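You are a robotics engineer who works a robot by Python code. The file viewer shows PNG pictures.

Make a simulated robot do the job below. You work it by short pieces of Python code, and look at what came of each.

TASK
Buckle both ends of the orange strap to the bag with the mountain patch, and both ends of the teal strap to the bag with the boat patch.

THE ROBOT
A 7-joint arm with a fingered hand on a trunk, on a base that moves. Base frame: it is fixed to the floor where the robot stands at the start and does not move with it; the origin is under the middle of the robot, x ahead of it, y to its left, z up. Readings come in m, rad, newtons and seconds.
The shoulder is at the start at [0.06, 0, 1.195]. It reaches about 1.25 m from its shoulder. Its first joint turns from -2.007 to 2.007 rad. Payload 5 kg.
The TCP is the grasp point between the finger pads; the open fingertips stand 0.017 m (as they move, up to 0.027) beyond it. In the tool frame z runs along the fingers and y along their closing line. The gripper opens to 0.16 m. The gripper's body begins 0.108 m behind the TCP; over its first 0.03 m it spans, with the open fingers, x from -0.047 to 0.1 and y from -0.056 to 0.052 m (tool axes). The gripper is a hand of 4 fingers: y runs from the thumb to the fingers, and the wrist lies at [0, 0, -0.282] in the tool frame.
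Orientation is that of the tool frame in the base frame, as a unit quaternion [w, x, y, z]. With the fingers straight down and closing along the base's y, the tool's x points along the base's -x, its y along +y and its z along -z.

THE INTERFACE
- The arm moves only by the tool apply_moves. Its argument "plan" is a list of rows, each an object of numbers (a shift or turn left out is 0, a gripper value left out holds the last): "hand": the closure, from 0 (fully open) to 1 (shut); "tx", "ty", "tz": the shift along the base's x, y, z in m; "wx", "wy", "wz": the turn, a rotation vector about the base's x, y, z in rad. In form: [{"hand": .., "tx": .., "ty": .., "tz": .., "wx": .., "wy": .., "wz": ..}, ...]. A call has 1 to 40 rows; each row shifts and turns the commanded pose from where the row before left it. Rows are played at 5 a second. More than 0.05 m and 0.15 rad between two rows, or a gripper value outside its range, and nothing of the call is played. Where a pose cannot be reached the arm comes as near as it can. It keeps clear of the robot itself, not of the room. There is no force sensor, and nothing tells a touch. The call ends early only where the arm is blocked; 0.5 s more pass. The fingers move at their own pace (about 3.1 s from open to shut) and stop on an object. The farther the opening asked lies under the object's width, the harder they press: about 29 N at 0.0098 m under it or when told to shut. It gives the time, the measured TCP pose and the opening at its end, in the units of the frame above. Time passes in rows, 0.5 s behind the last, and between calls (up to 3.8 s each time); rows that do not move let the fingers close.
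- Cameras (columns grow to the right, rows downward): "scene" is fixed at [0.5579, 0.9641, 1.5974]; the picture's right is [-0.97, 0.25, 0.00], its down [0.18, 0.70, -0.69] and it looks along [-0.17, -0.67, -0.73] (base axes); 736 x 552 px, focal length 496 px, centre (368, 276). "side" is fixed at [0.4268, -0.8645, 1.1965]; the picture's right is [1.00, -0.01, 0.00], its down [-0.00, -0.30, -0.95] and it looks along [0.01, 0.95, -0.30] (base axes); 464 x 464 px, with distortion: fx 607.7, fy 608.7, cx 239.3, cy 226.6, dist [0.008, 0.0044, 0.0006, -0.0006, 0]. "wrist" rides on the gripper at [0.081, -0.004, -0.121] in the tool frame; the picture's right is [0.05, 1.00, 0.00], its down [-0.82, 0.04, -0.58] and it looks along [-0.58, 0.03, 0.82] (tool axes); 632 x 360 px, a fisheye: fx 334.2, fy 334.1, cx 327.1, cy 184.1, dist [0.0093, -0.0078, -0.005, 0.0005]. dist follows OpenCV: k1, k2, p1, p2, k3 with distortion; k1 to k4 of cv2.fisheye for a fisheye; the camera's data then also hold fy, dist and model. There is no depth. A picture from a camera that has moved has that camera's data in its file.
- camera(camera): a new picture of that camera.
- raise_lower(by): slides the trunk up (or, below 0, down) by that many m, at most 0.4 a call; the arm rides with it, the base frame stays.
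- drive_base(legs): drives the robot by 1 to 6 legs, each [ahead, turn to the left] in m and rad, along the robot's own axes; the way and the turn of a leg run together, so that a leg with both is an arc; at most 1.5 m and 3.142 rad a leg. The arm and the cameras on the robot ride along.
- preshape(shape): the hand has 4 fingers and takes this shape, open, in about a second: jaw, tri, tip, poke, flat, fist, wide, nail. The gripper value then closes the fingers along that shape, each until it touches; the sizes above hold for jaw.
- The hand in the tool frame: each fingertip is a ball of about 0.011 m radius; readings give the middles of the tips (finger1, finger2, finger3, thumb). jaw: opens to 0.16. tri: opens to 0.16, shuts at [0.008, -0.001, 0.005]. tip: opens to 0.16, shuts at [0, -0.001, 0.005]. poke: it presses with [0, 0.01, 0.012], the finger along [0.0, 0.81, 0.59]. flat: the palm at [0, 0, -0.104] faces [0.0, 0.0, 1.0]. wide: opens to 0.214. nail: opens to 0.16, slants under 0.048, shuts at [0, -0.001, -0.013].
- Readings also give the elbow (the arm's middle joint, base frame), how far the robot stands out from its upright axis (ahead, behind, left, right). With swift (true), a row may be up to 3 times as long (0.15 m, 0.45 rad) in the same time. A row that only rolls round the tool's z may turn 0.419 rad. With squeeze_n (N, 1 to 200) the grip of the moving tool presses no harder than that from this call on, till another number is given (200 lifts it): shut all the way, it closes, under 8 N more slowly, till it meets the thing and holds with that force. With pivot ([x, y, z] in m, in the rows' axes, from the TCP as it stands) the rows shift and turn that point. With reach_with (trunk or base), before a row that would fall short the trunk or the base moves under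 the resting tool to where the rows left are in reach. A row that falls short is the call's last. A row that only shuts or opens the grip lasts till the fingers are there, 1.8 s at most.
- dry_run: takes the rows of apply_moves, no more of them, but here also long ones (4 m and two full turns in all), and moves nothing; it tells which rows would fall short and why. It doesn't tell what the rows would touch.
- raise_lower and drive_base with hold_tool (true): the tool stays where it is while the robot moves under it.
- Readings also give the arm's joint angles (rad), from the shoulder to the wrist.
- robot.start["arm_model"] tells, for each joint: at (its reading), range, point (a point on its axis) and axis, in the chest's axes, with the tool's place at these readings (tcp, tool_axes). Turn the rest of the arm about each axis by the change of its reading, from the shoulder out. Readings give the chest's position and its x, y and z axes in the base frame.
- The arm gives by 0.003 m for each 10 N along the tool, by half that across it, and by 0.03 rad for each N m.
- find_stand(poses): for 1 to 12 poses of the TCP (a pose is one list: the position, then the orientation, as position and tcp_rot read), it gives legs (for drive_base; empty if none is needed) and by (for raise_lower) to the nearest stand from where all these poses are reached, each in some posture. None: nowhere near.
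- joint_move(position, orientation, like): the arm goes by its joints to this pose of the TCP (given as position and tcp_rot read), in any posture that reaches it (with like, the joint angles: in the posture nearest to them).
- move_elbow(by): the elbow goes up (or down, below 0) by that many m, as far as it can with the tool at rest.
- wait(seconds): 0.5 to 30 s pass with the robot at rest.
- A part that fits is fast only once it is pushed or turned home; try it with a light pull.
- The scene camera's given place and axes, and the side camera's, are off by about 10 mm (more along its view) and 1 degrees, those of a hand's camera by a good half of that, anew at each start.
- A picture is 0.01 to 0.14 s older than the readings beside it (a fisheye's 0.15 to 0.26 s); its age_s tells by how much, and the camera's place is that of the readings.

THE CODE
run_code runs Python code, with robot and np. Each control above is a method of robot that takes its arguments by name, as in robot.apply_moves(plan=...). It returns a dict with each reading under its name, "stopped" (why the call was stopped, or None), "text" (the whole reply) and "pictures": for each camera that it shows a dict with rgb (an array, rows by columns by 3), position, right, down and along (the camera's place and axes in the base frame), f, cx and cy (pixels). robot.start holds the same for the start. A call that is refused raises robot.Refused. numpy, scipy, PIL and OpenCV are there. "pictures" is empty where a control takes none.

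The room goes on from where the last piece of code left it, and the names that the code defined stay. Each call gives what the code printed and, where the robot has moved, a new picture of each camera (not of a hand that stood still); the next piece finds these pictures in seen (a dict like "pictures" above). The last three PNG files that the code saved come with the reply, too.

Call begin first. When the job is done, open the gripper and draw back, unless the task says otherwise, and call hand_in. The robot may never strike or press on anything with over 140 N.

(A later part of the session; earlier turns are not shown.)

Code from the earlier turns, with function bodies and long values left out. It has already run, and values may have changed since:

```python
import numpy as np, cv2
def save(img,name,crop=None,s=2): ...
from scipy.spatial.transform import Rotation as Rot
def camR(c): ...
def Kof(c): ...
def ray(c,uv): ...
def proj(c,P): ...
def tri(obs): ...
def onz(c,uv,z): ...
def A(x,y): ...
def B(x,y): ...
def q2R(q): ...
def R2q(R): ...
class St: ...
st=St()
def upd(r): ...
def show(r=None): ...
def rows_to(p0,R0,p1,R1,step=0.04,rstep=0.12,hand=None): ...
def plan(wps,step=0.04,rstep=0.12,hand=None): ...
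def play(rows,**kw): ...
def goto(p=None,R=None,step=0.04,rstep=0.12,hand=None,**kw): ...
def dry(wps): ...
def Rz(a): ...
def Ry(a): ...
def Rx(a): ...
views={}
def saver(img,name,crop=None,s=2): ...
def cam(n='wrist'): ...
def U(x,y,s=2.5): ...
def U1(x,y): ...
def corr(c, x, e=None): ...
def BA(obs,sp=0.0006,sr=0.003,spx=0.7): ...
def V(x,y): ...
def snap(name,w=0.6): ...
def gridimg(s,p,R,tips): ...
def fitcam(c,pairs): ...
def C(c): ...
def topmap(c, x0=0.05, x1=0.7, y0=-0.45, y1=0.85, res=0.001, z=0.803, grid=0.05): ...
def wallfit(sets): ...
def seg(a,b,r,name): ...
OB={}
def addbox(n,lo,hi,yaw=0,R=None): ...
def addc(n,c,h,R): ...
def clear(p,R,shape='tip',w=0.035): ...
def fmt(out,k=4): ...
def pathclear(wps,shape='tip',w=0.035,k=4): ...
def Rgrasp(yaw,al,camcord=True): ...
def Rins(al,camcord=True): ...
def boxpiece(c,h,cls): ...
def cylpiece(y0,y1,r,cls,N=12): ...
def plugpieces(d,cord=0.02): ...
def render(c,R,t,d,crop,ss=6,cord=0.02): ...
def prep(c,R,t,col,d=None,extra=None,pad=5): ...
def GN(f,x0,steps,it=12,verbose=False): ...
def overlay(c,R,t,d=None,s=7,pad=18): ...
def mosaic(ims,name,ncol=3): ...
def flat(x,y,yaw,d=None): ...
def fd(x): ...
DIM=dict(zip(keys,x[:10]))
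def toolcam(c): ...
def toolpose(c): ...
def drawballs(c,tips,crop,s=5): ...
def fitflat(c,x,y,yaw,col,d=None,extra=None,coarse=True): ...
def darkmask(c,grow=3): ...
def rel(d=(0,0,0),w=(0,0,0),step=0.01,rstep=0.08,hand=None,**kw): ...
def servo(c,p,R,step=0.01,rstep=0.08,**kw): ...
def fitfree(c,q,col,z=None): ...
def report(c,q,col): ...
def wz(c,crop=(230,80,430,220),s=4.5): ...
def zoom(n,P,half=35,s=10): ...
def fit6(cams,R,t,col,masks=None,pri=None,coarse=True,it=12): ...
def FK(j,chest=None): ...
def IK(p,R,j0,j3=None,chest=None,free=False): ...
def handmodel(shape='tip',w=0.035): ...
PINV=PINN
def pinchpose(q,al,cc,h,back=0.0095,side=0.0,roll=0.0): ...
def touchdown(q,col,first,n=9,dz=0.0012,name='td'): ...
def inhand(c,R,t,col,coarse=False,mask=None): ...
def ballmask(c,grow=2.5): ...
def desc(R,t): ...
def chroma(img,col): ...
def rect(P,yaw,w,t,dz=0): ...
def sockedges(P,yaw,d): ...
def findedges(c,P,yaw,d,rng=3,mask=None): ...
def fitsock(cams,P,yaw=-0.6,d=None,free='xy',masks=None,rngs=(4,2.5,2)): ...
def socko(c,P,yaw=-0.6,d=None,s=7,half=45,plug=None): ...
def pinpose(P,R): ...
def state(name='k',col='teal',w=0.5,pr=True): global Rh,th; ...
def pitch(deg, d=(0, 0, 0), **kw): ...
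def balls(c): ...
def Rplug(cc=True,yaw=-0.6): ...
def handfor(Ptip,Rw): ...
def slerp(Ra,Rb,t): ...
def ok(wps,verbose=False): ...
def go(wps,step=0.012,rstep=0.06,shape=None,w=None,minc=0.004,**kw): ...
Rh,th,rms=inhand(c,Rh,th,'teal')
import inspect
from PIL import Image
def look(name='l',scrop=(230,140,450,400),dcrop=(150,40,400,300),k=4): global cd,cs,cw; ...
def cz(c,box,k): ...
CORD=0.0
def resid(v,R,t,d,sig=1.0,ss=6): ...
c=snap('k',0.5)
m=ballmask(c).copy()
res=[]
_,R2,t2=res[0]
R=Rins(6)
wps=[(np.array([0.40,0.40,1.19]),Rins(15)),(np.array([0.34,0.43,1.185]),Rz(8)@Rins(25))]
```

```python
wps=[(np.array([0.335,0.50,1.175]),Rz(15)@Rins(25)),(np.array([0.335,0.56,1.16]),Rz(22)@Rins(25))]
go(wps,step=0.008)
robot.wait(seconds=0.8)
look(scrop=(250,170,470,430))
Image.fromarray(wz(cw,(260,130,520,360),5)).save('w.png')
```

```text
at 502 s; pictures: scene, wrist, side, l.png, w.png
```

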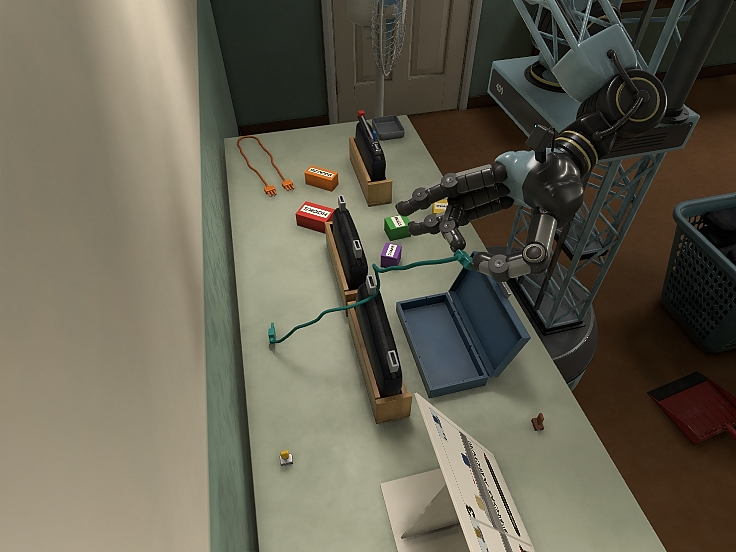

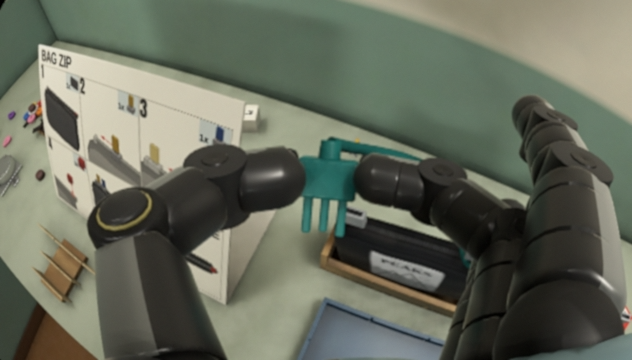

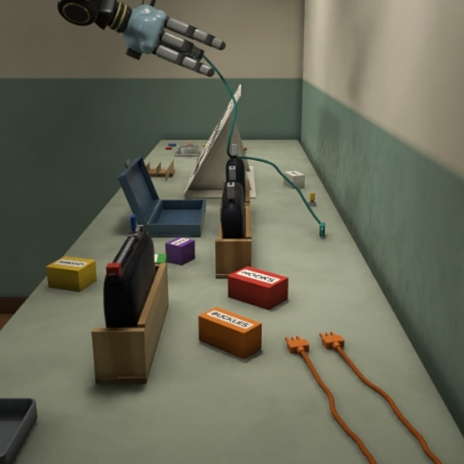

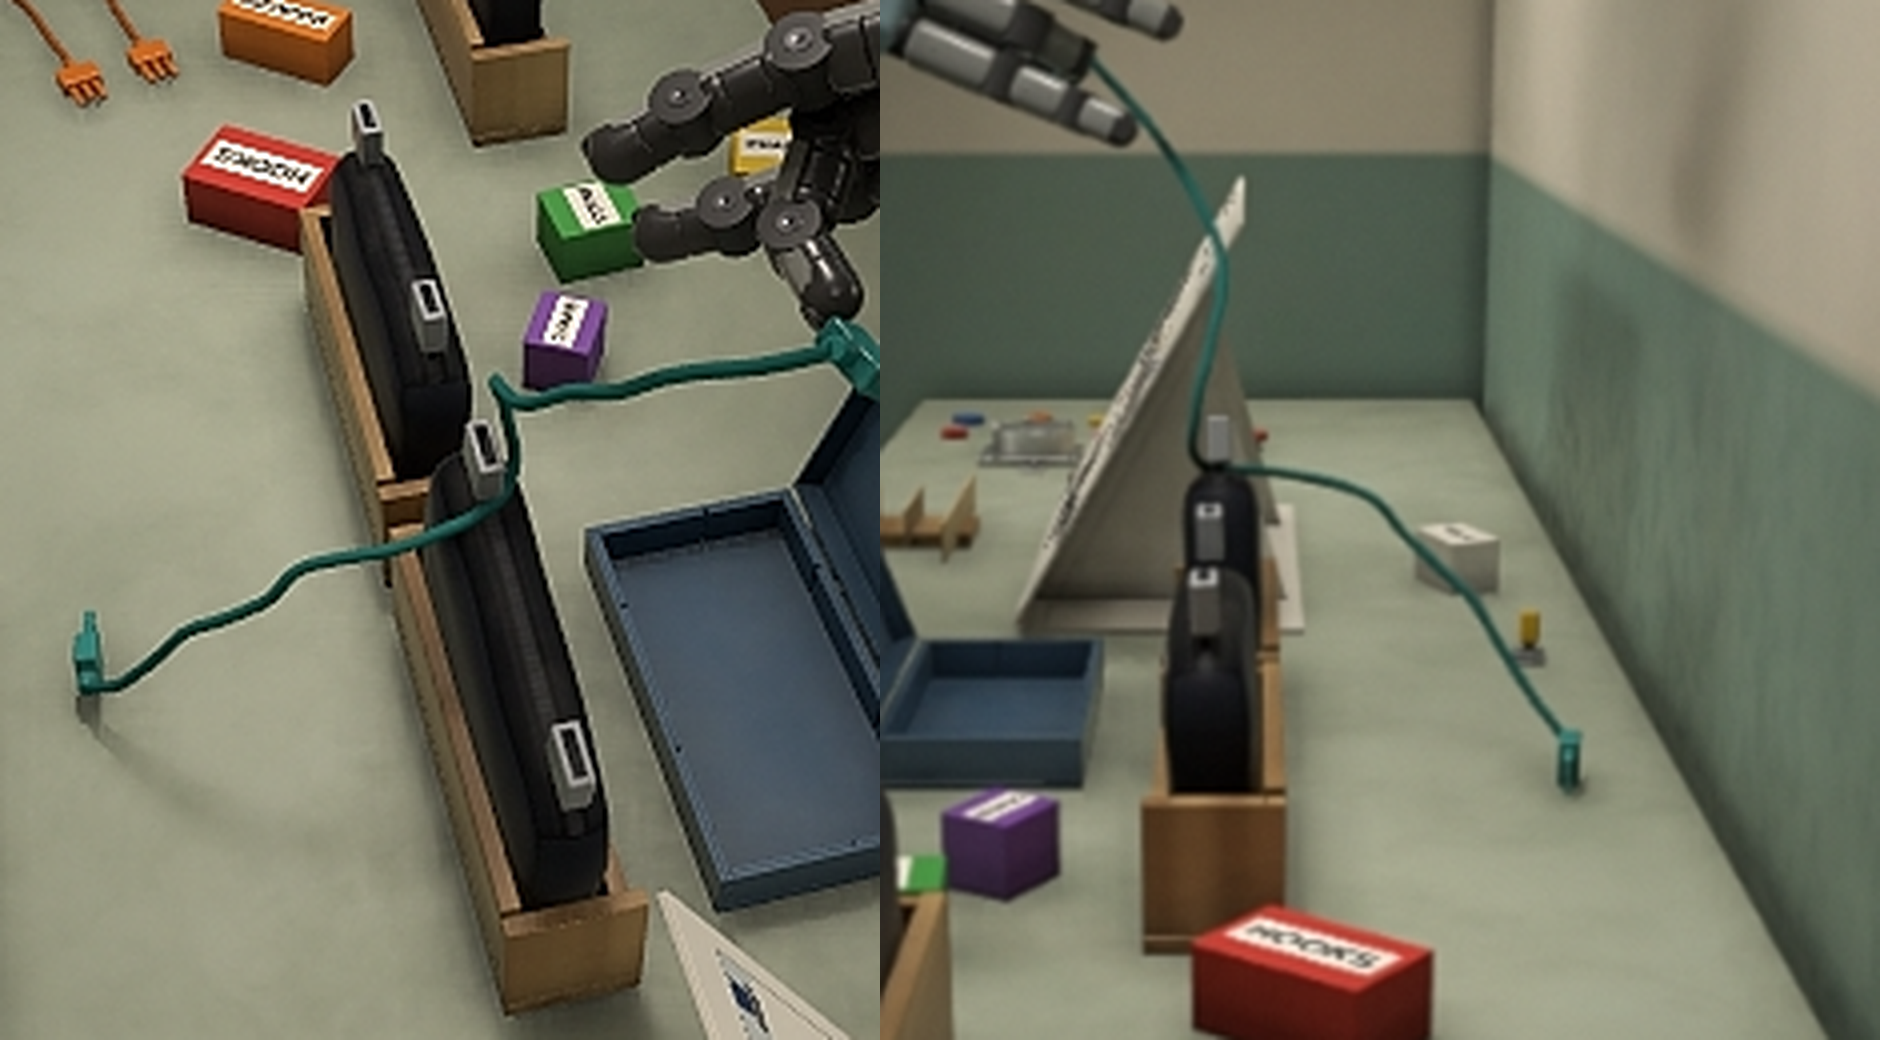

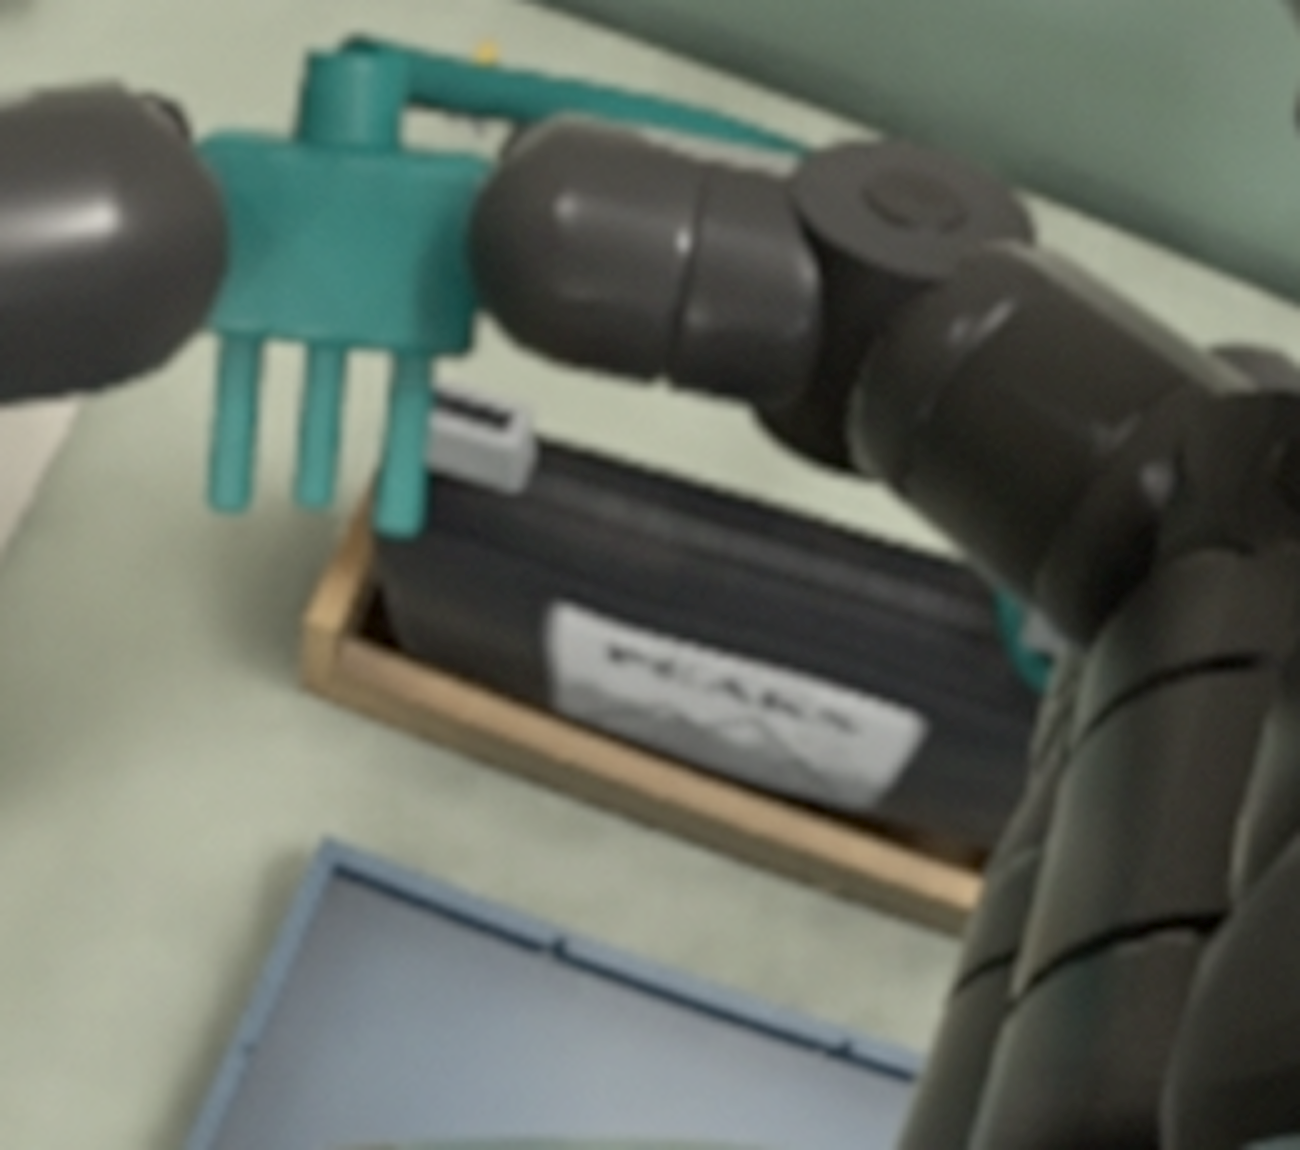

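```python
print(OB)
wps=[(np.array([0.345,0.62,1.105]),Rz(30)@Rins(20)),(np.array([0.35,0.66,1.085]),Rz(35)@Rins(20))]
print(ok(wps,True)); print(pathclear(wps,'nail',0.02))
```

```text
{'wall': (array([0.772, 0.2  , 1.25 ]), array([0.1 , 1.2 , 1.25]), array([[ 1.    ,  0.0099,  0.    ],
       [-0.0099,  1.    , -0.    ],
       [-0.    ,  0.    ,  1.    ]])), 'standB': (array([0.413 , 0.22  , 0.8365]), array([0.031 , 0.115 , 0.0365]), array([[ 1.    ,  0.0099,  0.    ],
       [-0.0099,  1.    , -0.    ],
       [-0.    ,  0.    ,  1.    ]])), 'standM': (array([0.4165, 0.4635, 0.8365]), array([0.0315, 0.1155, 0.0365]), array([[ 1.    ,  0.0099,  0.    ],
       [-0.0099,  1.    , -0.    ],
       [-0.    ,  0.    ,  1.    ]])), 'bagB': (array([0.4105, 0.2185, 0.865 ]), array([0.0195, 0.1035, 0.065 ]), array([[ 1.    ,  0.0099,  0.    ],
       [-0.0099,  1.    , -0.    ],
       [-0.    ,  0.    ,  1.    ]])), 'bagM': (array([0.413, 0.464, 0.865]), array([0.02 , 0.104, 0.065]), array([[ 1.    ,  0.0099,  0.    ],
       [-0.0099,  1.    , -0.    ],
       [-0.    ,  0.    ,  1.    ]])), 'S1': (array([0.4095, 0.1466, 0.9446]), array([0.0055, 0.0132, 0.014 ]), array([[ 1.    ,  0.0099,  0.    ],
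       [-0.0099,  1.    , -0.    ],
       [-0.    ,  0.    ,  1.    ]])), 'S2': (array([0.4114, 0.2902, 0.9443]), array([0.0055, 0.0132, 0.014 ]), array([[ 1.    ,  0.0099,  0.    ],
       [-0.0099,  1.    , -0.    ],
       [-0.    ,  0.    ,  1.    ]])), 'S3': (array([0.4121, 0.3913, 0.9451]), array([0.0055, 0.0132, 0.014 ]), array([[ 1.    ,  0.0099,  0.    ],
       [-0.0099,  1.    , -0.    ],
       [-0.    ,  0.    ,  1.    ]])), 'S4': (array([0.4136, 0.5367, 0.9444]), array([0.0055, 0.0132, 0.014 ]), array([[ 1.    ,  0.0099,  0.    ],
       [-0.0099,  1.    , -0.    ],
       [-0.    ,  0.    ,  1.    ]])), 'case': (array([0.284 , 0.4455, 0.815 ]), array([0.059 , 0.1105, 0.015 ]), array([[1., 0., 0.],
       [0., 1., 0.],
       [0., 0., 1.]])), 'lid': (array([0.198, 0.446, 0.875]), array([0.014, 0.112, 0.062]), array([[ 0.9272, -0.    , -0.3746],
       [ 0.    ,  1.    , -0.    ],
       [ 0.3746,  0.    ,  0.9272]])), 'board': (array([0.355, 0.88 , 0.945]), array([0.004, 0.2  , 0.165]), array([[ 0.8829,  0.    ,  0.4695],
       [ 0.    ,  1.    ,  0.    ],
       [-0.4695,  0.    ,  0.8829]])), 'boardbase': (array([0.3755, 0.864 , 0.8015]), array([0.0955, 0.186 , 0.0015]), array([[1., 0., 0.],
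       [0., 1., 0.],
       [0., 0., 1.]])), 'boardsup': (array([0.395, 0.765, 0.9  ]), array([0.065, 0.005, 0.1  ]), array([[1., 0., 0.],
       [0., 1., 0.],
       [0., 0., 1.]])), 'hooks': (array([0.4517, 0.0227, 0.8175]), array([0.041 , 0.0265, 0.0175]), array([[ 0.788 ,  0.6157,  0.    ],
       [-0.6157,  0.788 , -0.    ],
       [-0.    ,  0.    ,  1.    ]])), 'buckles': (array([ 0.41  , -0.134 ,  0.8175]), array([0.04  , 0.019 , 0.0175]), array([[ 0.766 ,  0.6428,  0.    ],
       [-0.6428,  0.766 , -0.    ],
       [-0.    ,  0.    ,  1.    ]])), 'stand3': (array([ 0.279 , -0.12  ,  0.8365]), array([0.032 , 0.115 , 0.0365]), array([[1., 0., 0.],
       [0., 1., 0.],
       [0., 0., 1.]])), 'bag3': (array([ 0.279, -0.12 ,  0.88 ]), array([0.021, 0.105, 0.08 ]), array([[1., 0., 0.],
       [0., 1., 0.],
       [0., 0., 1.]])), 'slider': (array([0.609, 0.601, 0.817]), array([0.012, 0.011, 0.017]), array([[1., 0., 0.],
       [0., 1., 0.],
       [0., 0., 1.]])), 'pulls': (array([0.5825, 0.8075, 0.82  ]), array([0.0325, 0.0325, 0.02  ]), array([[1., 0., 0.],
       [0., 1., 0.],
       [0., 0., 1.]])), 'purple': (array([0.3185, 0.201 , 0.8175]), array([0.0235, 0.031 , 0.0175]), array([[1., 0., 0.],
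       [0., 1., 0.],
       [0., 0., 1.]])), 'green': (array([0.27  , 0.1135, 0.8175]), array([0.03  , 0.0235, 0.0175]), array([[1., 0., 0.],
       [0., 1., 0.],
       [0., 0., 1.]])), 'yellow': (array([0.145 , 0.095 , 0.8175]), array([0.035 , 0.035 , 0.0175]), array([[1., 0., 0.],
       [0., 1., 0.],
       [0., 0., 1.]]))}
every row is in reach
True
 leg 0 board 0.099(thumbtip), S4 0.109(sparein), bagM 0.136(sparein), boardsup 0.141(thumb)
 leg 1 board 0.067(fingertip), S4 0.090(sparein), boardsup 0.102(thumb), bagM 0.115(sparein)
None
at 502 s; pictures: scene, wrist, side
```

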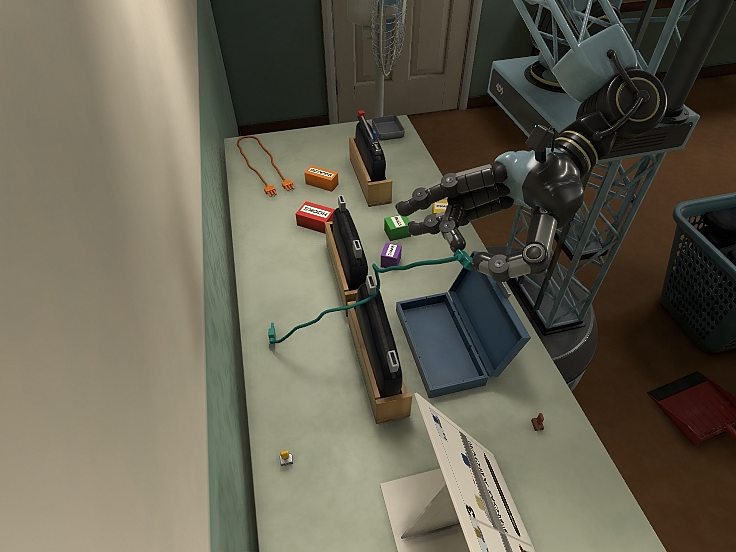

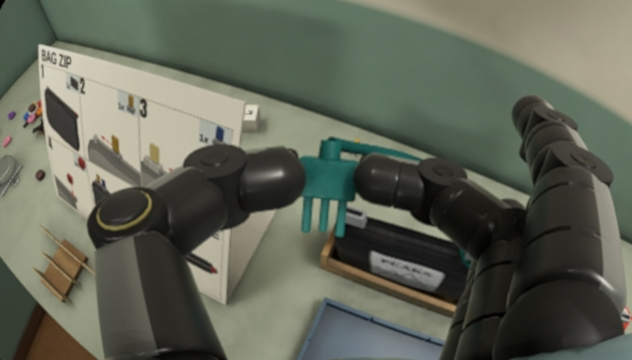

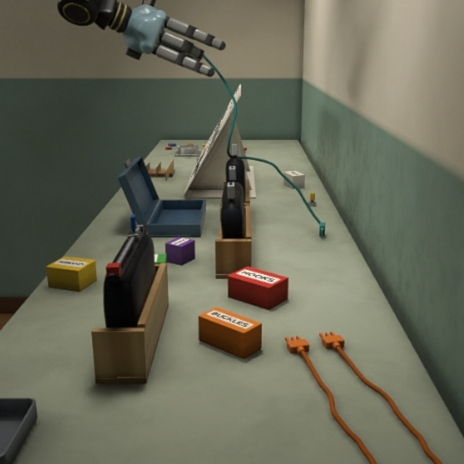

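```python
wps=[(np.array([0.345,0.61,1.115]),Rz(8)@Rins(15)),(np.array([0.35,0.645,1.095]),Rz(4)@Rins(12))]
print(ok(wps,True)); print(pathclear(wps,'nail',0.02))
go(wps,step=0.006)
robot.wait(seconds=0.8)
look(scrop=(250,200,500,460))
print(st.r['joints'] if 'joints' in st.r else st.r.keys())
```

```text
every row is in reach
True
 leg 0 board 0.096(thumb), S4 0.129(sparein), boardsup 0.145(thumb), bagM 0.150(sparein)
 leg 1 board 0.073(thumbtip), boardsup 0.105(thumb), S4 0.110(sparein), bagM 0.131(sparein)
None
dict_keys(['stopped', 'text', 'time', 'position', 'tcp_rot', 'gripper_width', 'shape', 'fingertips', 'joint angles', 'elbow', "joints allow a turn about the tool's z of", 'trunk travel left (down, up)', 'robot x, y, heading', 'stands out', 'chest position', 'chest axes', 'pictures'])
at 508 s; pictures: scene, wrist, side, l.png
```

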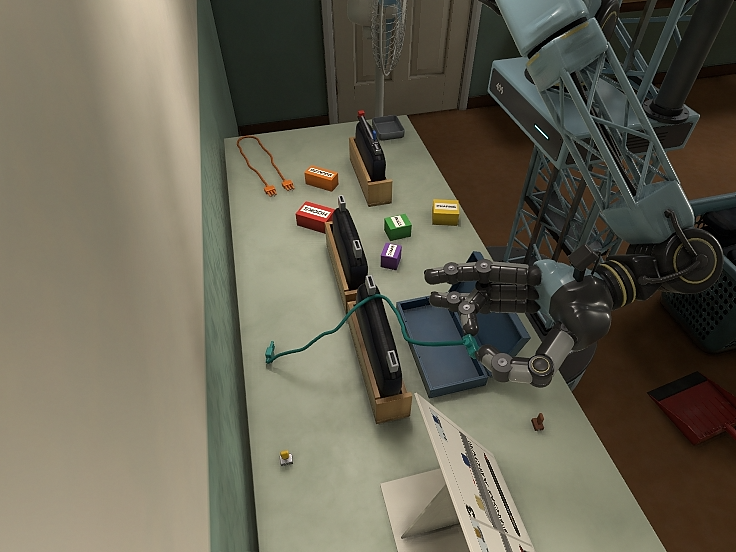

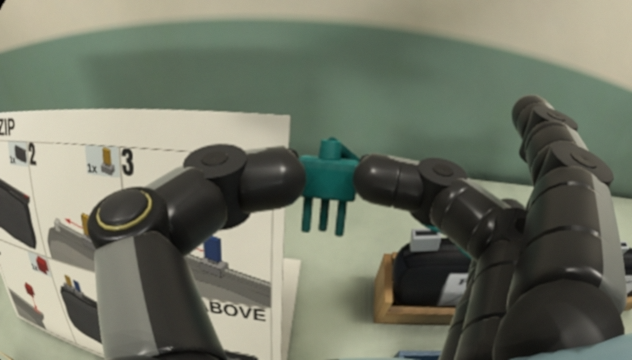

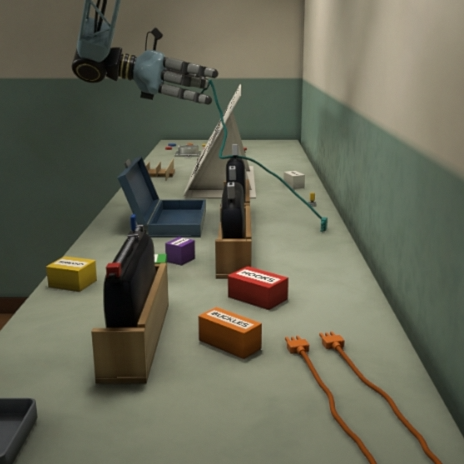

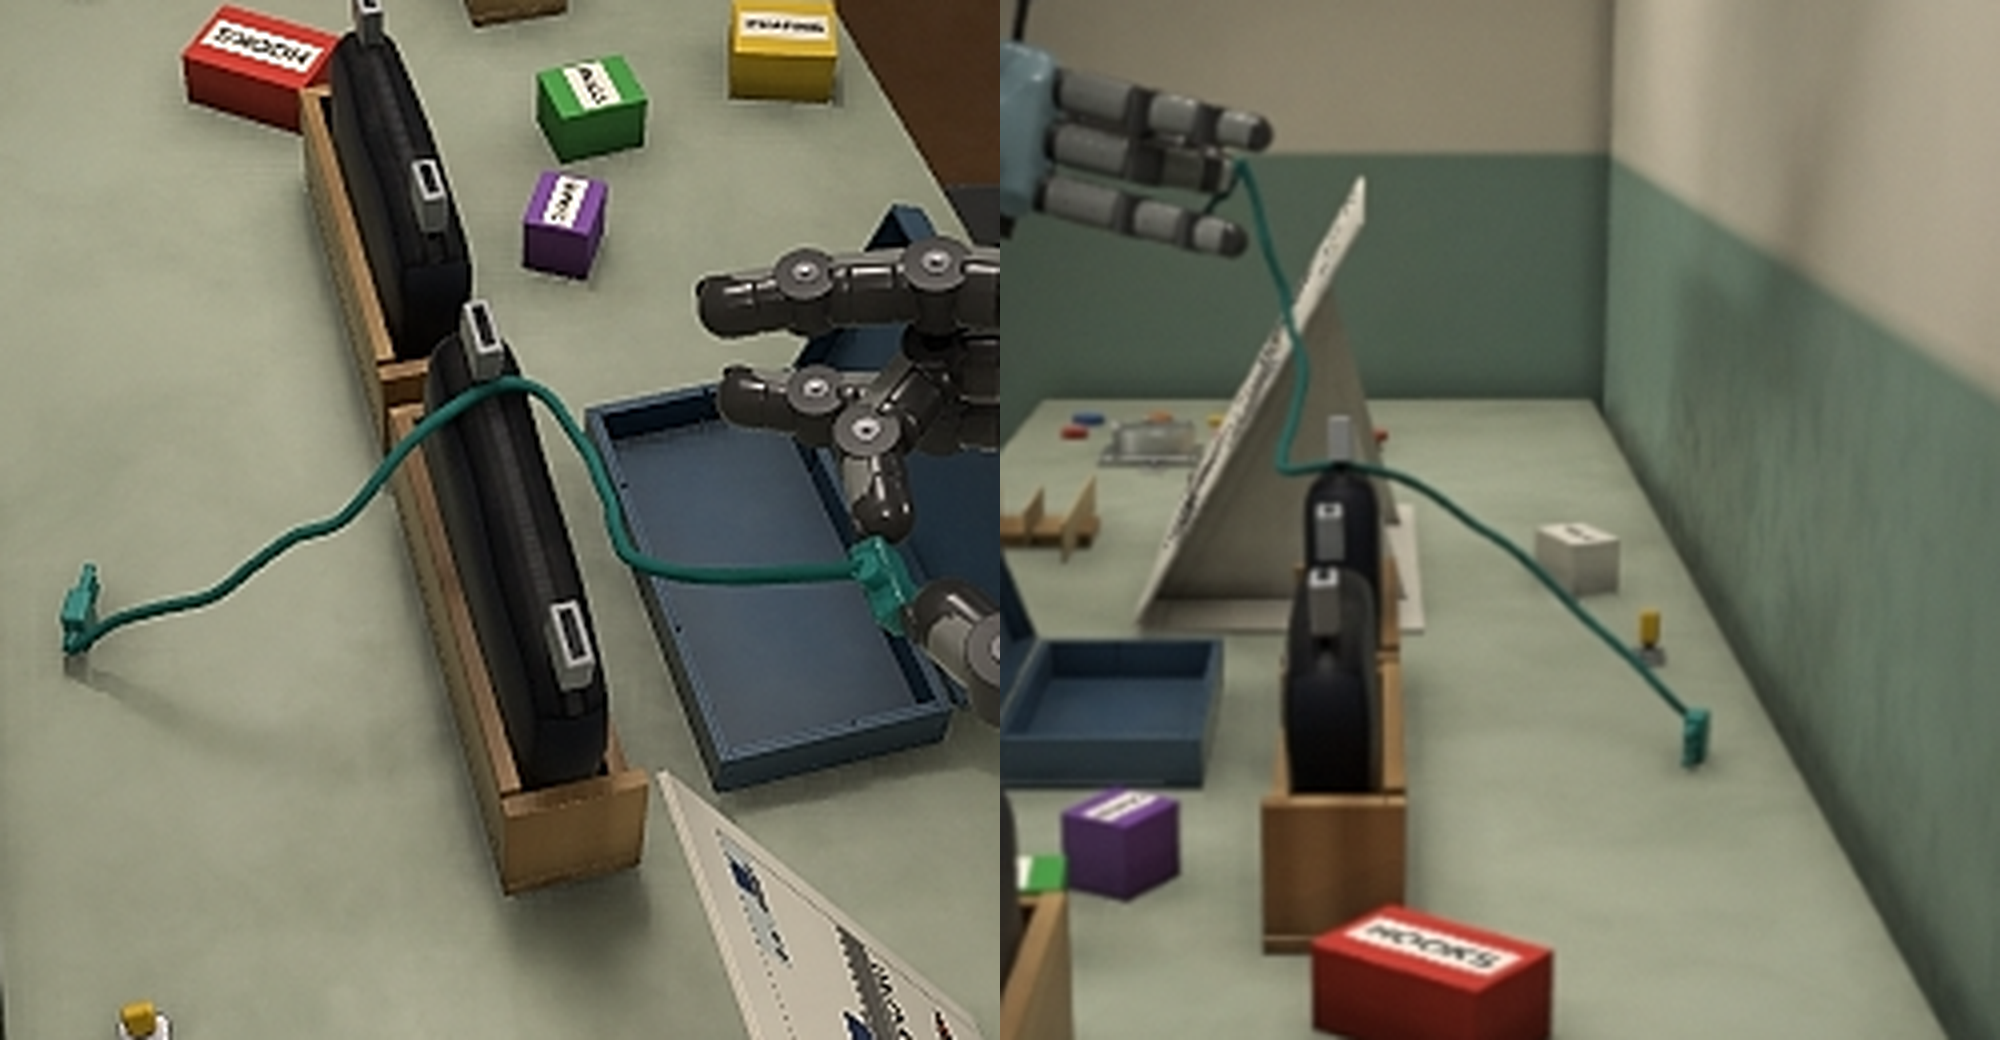

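```python
wps=[(np.array([0.355,0.675,1.135]),Rz(4)@Rins(10))]
print(ok(wps,True)); print(pathclear(wps,'nail',0.02))
go(wps,step=0.005)
robot.wait(seconds=0.8)
look(scrop=(250,200,500,460))
```

```text
every row is in reach
True
 leg 0 board 0.074(thumbtip), boardsup 0.107(thumb), S4 0.111(sparein), bagM 0.132(sparein)
None
at 511 s; pictures: scene, wrist, side, l.png
```

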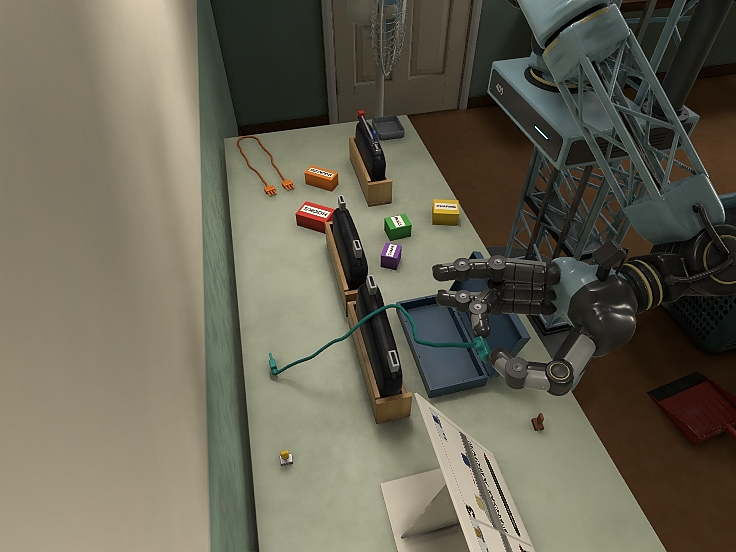

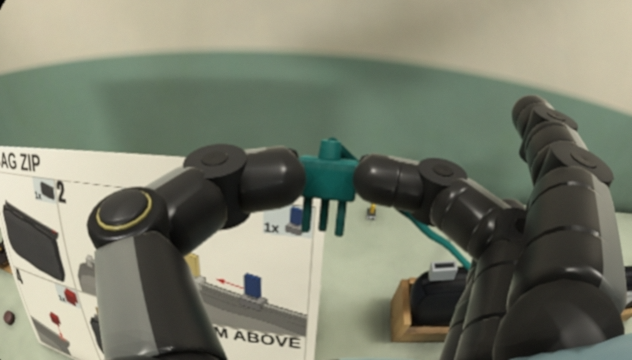

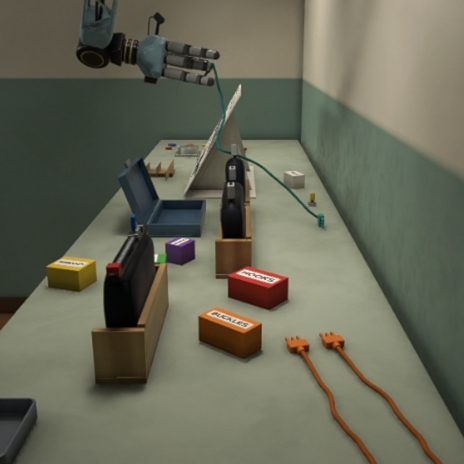

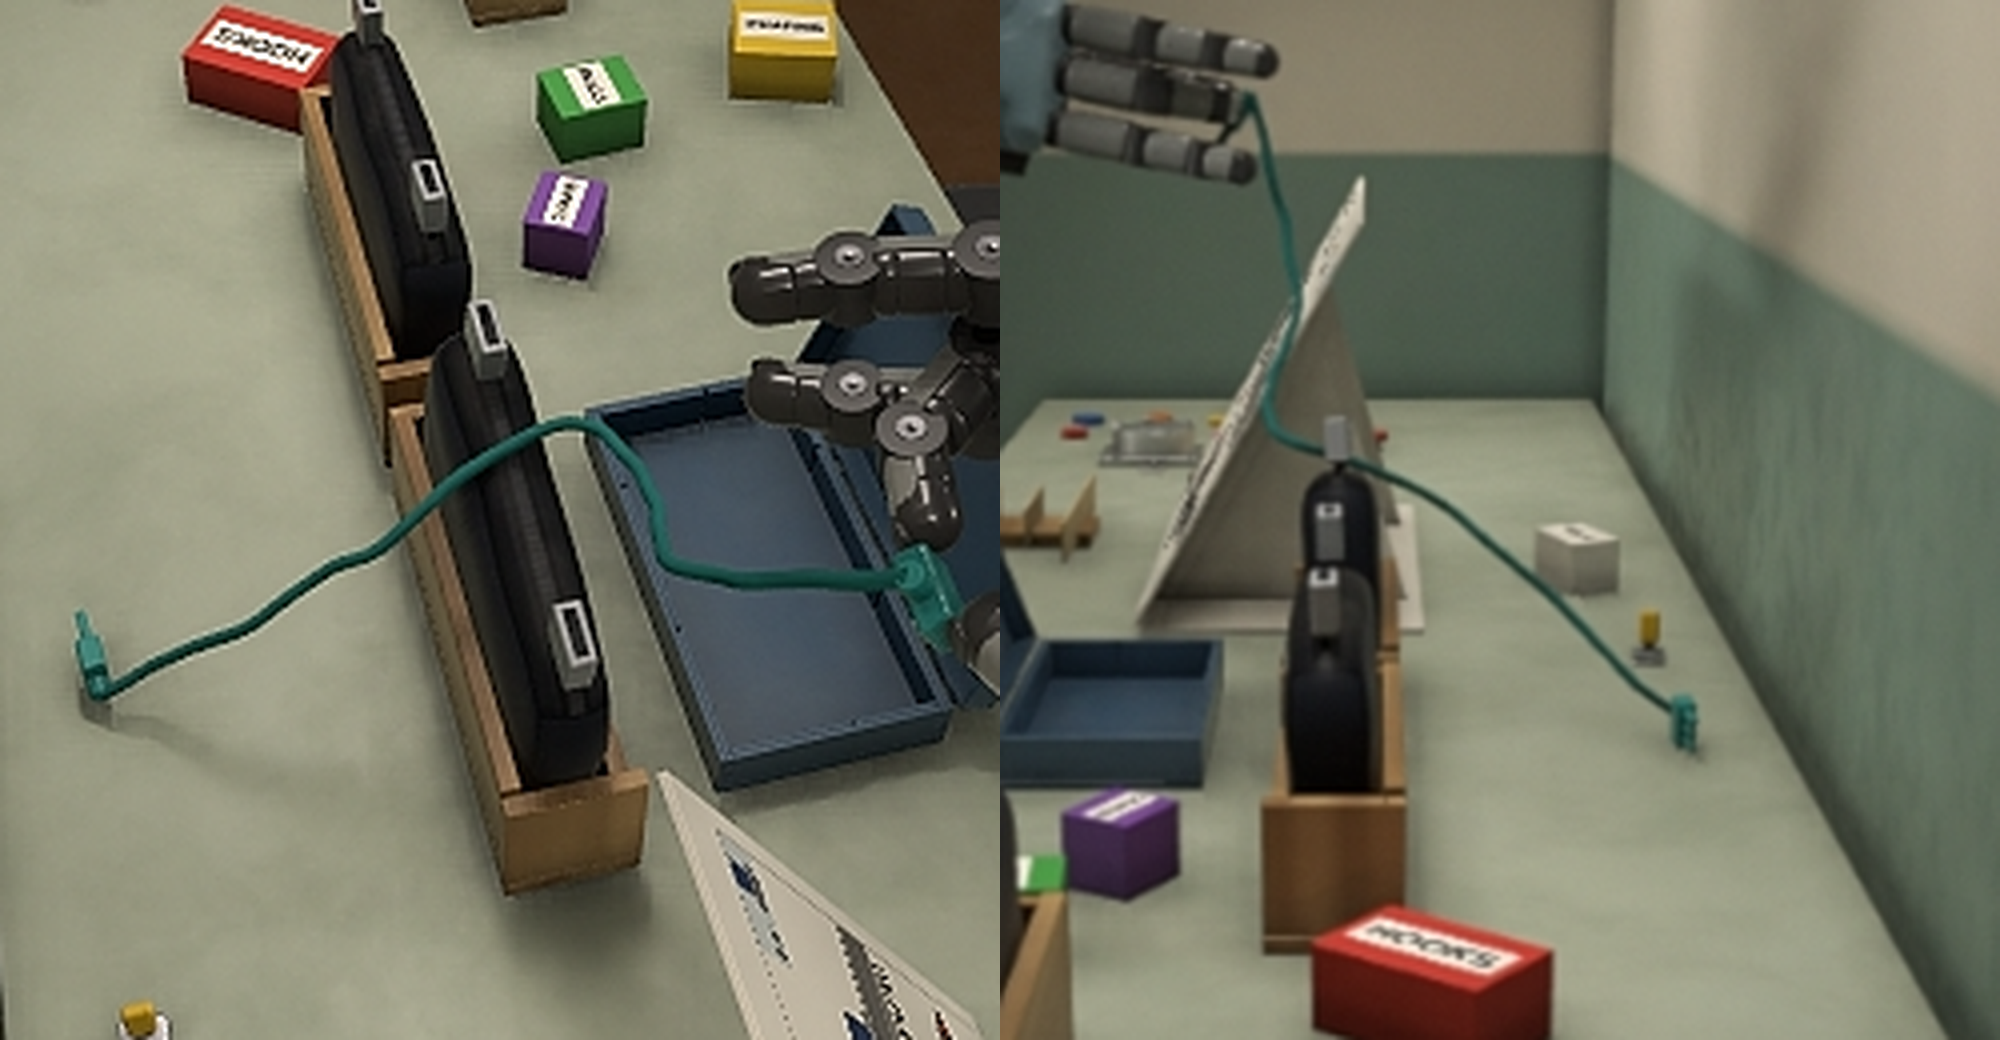

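```python
wps=[(np.array([0.375,0.63,1.21]),Rz(4)@Rins(6)),(np.array([0.43,0.56,1.27]),Rins(3)),(np.array([0.52,0.50,1.29]),Rins(3))]
print(ok(wps,True))
go(wps,step=0.008)
robot.wait(seconds=0.8)
look(scrop=(230,150,480,460),k=3,dcrop=(150,0,400,300))
```

```text
every row is in reach
True
at 520 s; pictures: scene, wrist, side, l.png
```

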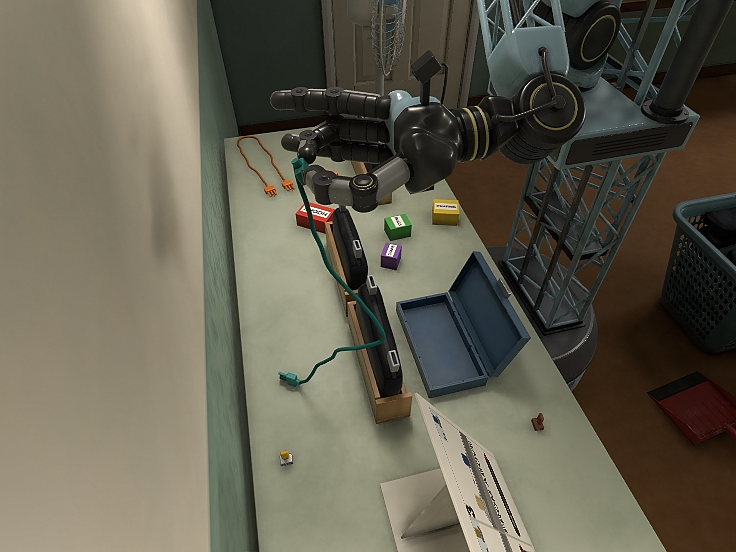

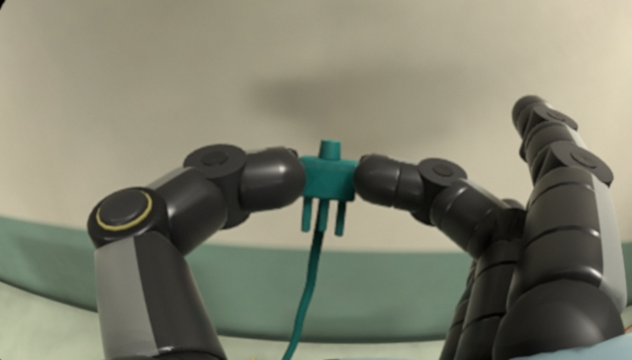

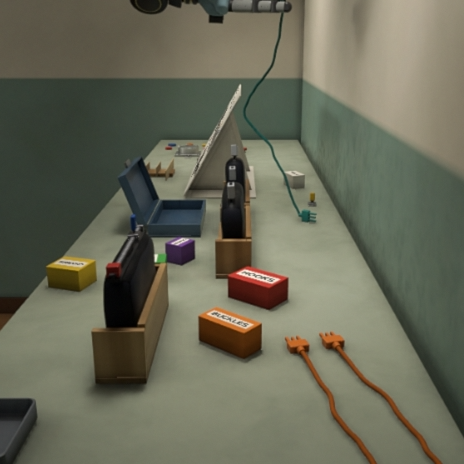

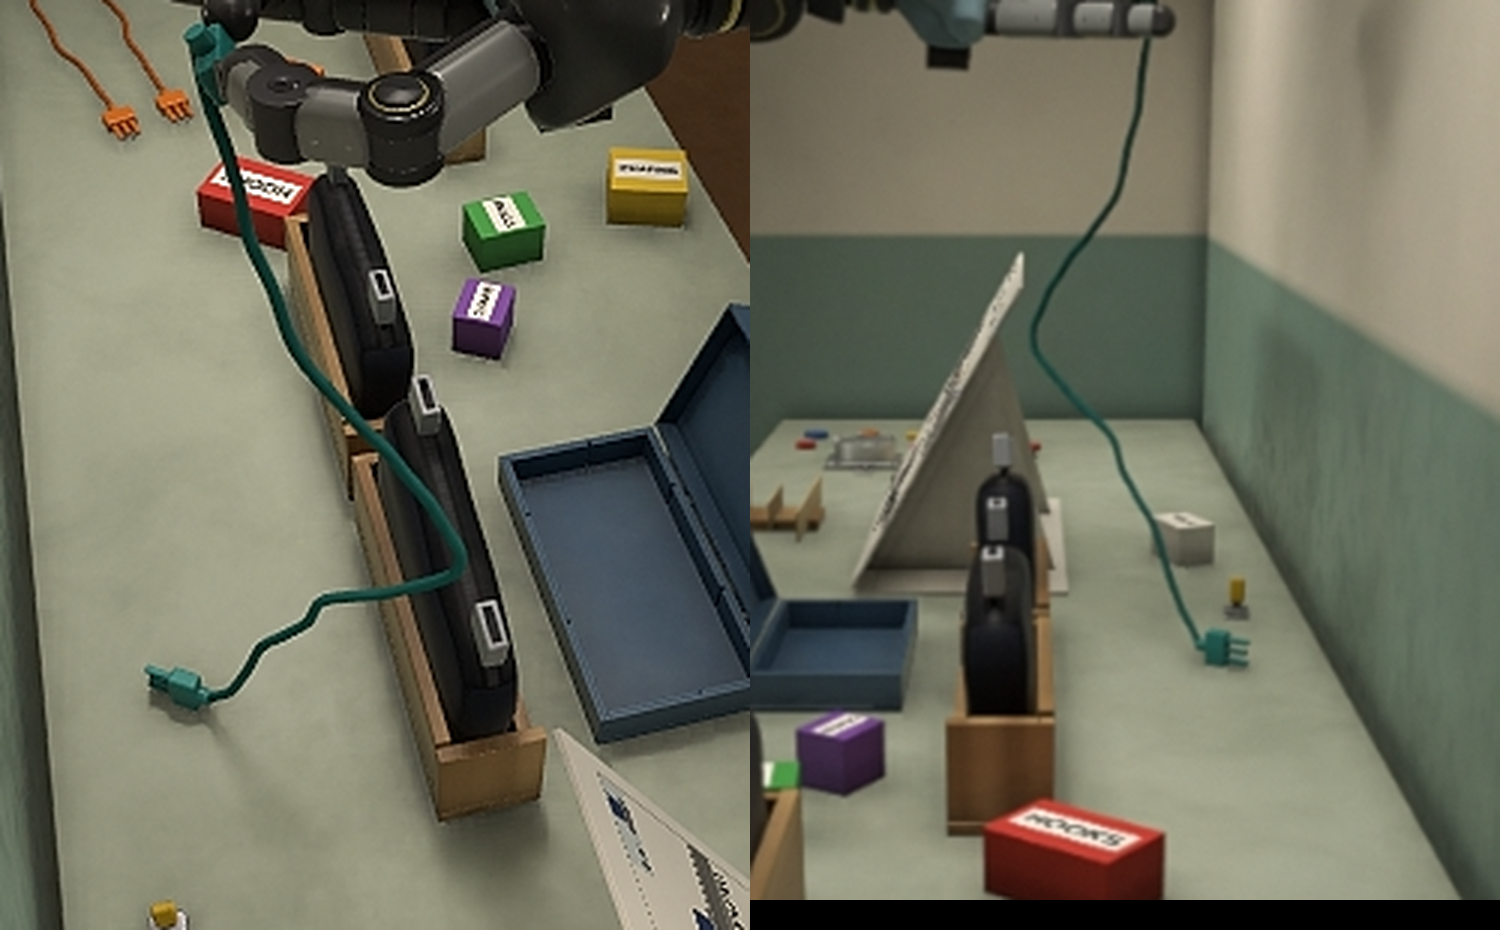

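```python
def align2d(c,R,t,col,mask=None,rng=14):
    tc=toolcam(c); v=prep(tc,R,t,col,extra=None,pad=5); x0,y0,x1,y1=v['crop']
    T=(render(tc,R,t,DIM,v['crop'],1,0)>0).astype(np.float32); F=chroma(c['rgb'],col).astype(np.float32)
    Fi=F[y0-rng:y1+rng,x0-rng:x1+rng]; r=cv2.matchTemplate(Fi,cv2.GaussianBlur(T,(0,0),1),cv2.TM_CCOEFF_NORMED); j,i=np.unravel_index(r.argmax(),r.shape)
    uv=proj(tc,t)[0]; d=np.linalg.norm(t-tc['position']); 
    k=d/334; return t+k*((i-rng)*np.array(tc['right'])+(j-rng)*np.array(tc['down'])),r.max()
def mkRh(al,yaw=0,roll=0,camcord=True):
    Rb=np.array([[0,-1,0],[-1,0,0],[0,0,-1.]]) if camcord else np.array([[0,1,0],[1,0,0],[0,0,-1.]])
    return Rz(0)@Rot.from_euler('y',al if camcord else -al,degrees=True).as_matrix()@Rb@Rot.from_euler('zy',[yaw,roll],degrees=True).as_matrix()
c=views['k']; m=ballmask(c).copy(); m[200:,349:]=False
for a0 in (-15,-25,-35):
    R_=mkRh(a0,3); t_=PINV-R_@np.array([-0.001,-0.009,0.004]); t_,q=align2d(c,R_,t_,'teal')
    print(desc(R_,t_),q)
    R2,t2,rms=inhand(c,R_,t_,'teal',coarse=False,mask=m); print('  ',desc(R2,t2),rms)
    if a0==-25: keep=(R2,t2)
Image.fromarray(overlay(toolcam(c),*keep)).save('o.png')
```

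```text
alpha -15.0  yaw 3.0 roll 0.0  pinch in plug frame[-0.0041 -0.0094  0.0039] 0.7059054
   alpha -29.1  yaw -4.7 roll -4.4  pinch in plug frame[-0.0033 -0.0101  0.0079] 0.11629077618928867
alpha -25.0  yaw 3.0 roll 0.0  pinch in plug frame[-0.004  -0.0081  0.0042] 0.6966883
   alpha -33.4  yaw 3.6 roll 8.3  pinch in plug frame[-0.0025 -0.0084  0.0098] 0.3878734670058378
alpha -35.0  yaw 3.0 roll 0.0  pinch in plug frame[-0.0036 -0.0077  0.0041] 0.6848419
   alpha -37.8  yaw -1.6 roll 3.6  pinch in plug frame[-0.002  -0.0082  0.0041] 0.19309905854706058
at 520 s; pictures: o.png
```

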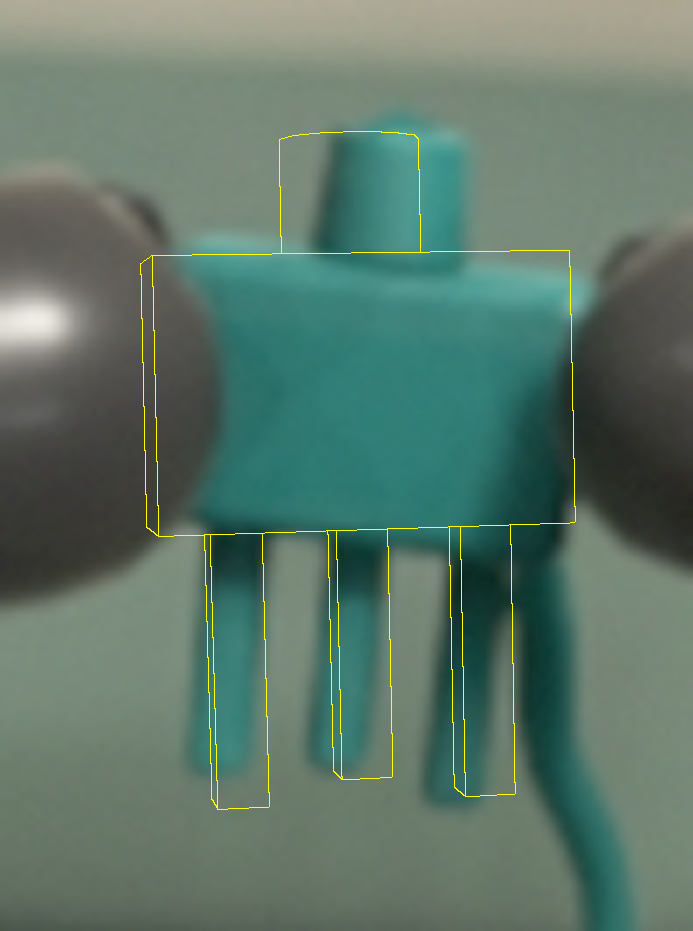

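```python
for a0 in (-20,-28,-35):
    R_=mkRh(a0,-4); t_=PINV-R_@np.array([-0.001,-0.009,0.004]); t_,q=align2d(c,R_,t_,'teal')
    print(desc(R_,t_),q)
    R2,t2,rms=inhand(c,R_,t_,'teal',coarse=False,mask=m); print('  ',desc(R2,t2),rms)
    if a0==-28: keep=(R2,t2)
Rh,th=keep
c2=snap('k2',0.5); p0,R_=toolpose(c2)
cs=cam('scene')
mosaic([overlay(toolcam(c),*keep),overlay(toolcam(c2),*keep),overlay(C(cs),R_@Rh,p0+R_@th,s=10)],'o.png')
```

```text
alpha -20.0  yaw -4.0 roll 0.0  pinch in plug frame[-0.0023 -0.0096  0.0039] 0.78151035
   alpha -26.0  yaw -4.9 roll -4.9  pinch in plug frame[-0.003  -0.0102  0.0054] 0.11014999727906387
alpha -28.0  yaw -4.0 roll 0.0  pinch in plug frame[-0.0023 -0.0087  0.0041] 0.7810283
   alpha -26.1  yaw -4.7 roll -4.7  pinch in plug frame[-0.0028 -0.01    0.0033] 0.11626641229738836
alpha -35.0  yaw -4.0 roll 0.0  pinch in plug frame[-0.0024 -0.0083  0.004 ] 0.7743154
   alpha -37.9  yaw -5.3 roll -3.3  pinch in plug frame[-0.0028 -0.0081  0.004 ] 0.12001723187518794
at 521 s; pictures: scene, wrist, side
```

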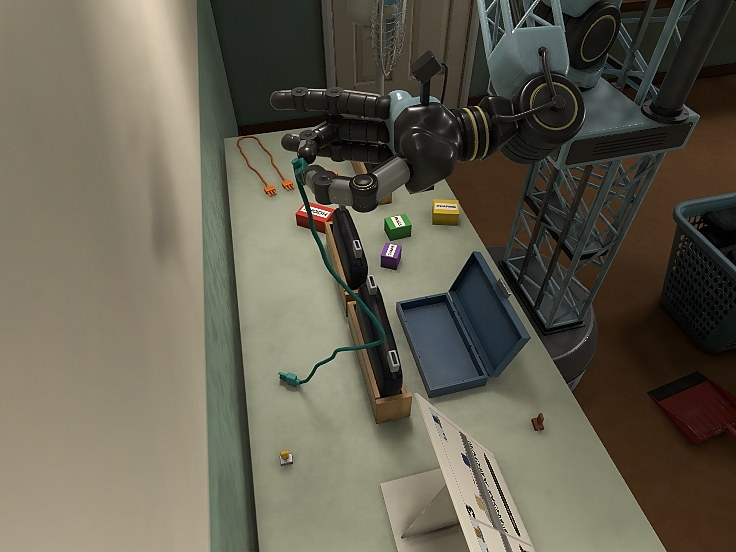

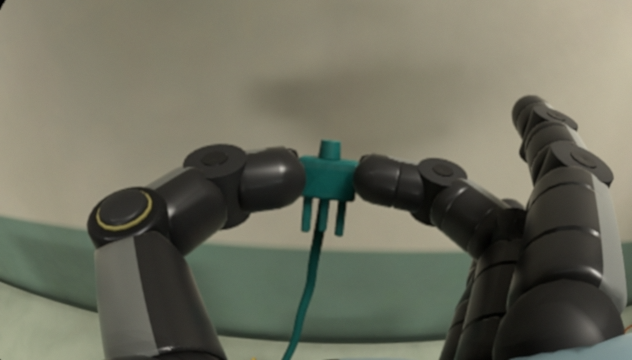

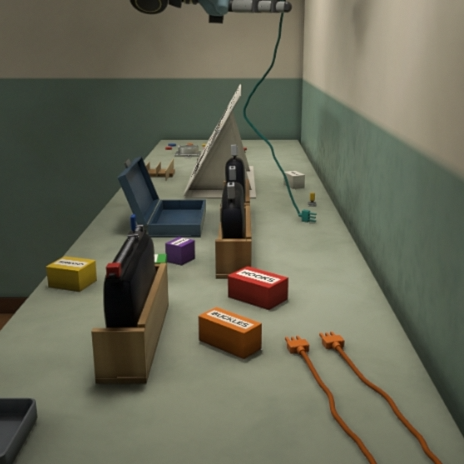

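```python
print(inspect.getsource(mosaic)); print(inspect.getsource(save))
mosaic([overlay(toolcam(c),*keep,s=6),overlay(toolcam(c2),*keep,s=6),overlay(C(cs),R_@Rh,p0+R_@th,s=8)],'o2')
```

```text
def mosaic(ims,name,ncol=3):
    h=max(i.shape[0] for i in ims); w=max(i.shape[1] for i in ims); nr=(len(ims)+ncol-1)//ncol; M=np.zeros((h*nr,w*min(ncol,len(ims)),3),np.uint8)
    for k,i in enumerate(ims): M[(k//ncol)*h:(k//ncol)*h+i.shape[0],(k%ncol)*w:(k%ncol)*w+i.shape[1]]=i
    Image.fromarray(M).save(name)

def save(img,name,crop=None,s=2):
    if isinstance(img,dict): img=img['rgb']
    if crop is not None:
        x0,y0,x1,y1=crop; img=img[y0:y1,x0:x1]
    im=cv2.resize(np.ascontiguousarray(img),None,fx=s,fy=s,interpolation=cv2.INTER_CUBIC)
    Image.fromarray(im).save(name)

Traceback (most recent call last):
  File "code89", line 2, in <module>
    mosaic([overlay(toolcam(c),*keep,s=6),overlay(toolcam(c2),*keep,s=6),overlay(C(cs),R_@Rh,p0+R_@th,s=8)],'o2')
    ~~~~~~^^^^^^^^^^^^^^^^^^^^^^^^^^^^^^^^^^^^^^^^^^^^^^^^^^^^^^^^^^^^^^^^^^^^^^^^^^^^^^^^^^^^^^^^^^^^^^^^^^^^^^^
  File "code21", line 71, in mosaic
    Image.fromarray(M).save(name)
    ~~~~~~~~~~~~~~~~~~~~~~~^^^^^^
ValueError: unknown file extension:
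at 521 s; pictures: none, as the robot has not moved
```

```python
ims=[overlay(toolcam(c),*keep,s=6),overlay(toolcam(c2),*keep,s=6),overlay(C(cs),R_@Rh,p0+R_@th,s=8)]
print([i.shape for i in ims]); mosaic(ims,'o2.png')
```

```text
[(840, 672, 3), (840, 672, 3), (616, 480, 3)]
at 521 s; pictures: none, as the robot has not moved
```

```python
def mosaic(ims,name,ncol=3):
    h=max(i.shape[0] for i in ims); w=max(i.shape[1] for i in ims); nr=(len(ims)+ncol-1)//ncol; M=np.zeros((h*nr,w*min(ncol,len(ims)),3),np.uint8)
    for k,i in enumerate(ims): M[(k//ncol)*h:(k//ncol)*h+i.shape[0],(k%ncol)*w:(k%ncol)*w+i.shape[1]]=i
    I=Image.fromarray(M); s=min(1,1900/max(I.size))
    if s<1: I=I.resize((int(I.width*s),int(I.height*s)),Image.LANCZOS)
    I.save(name)
mosaic(ims,'o2.png')
```

```text
at 521 s; pictures: o2.png
```

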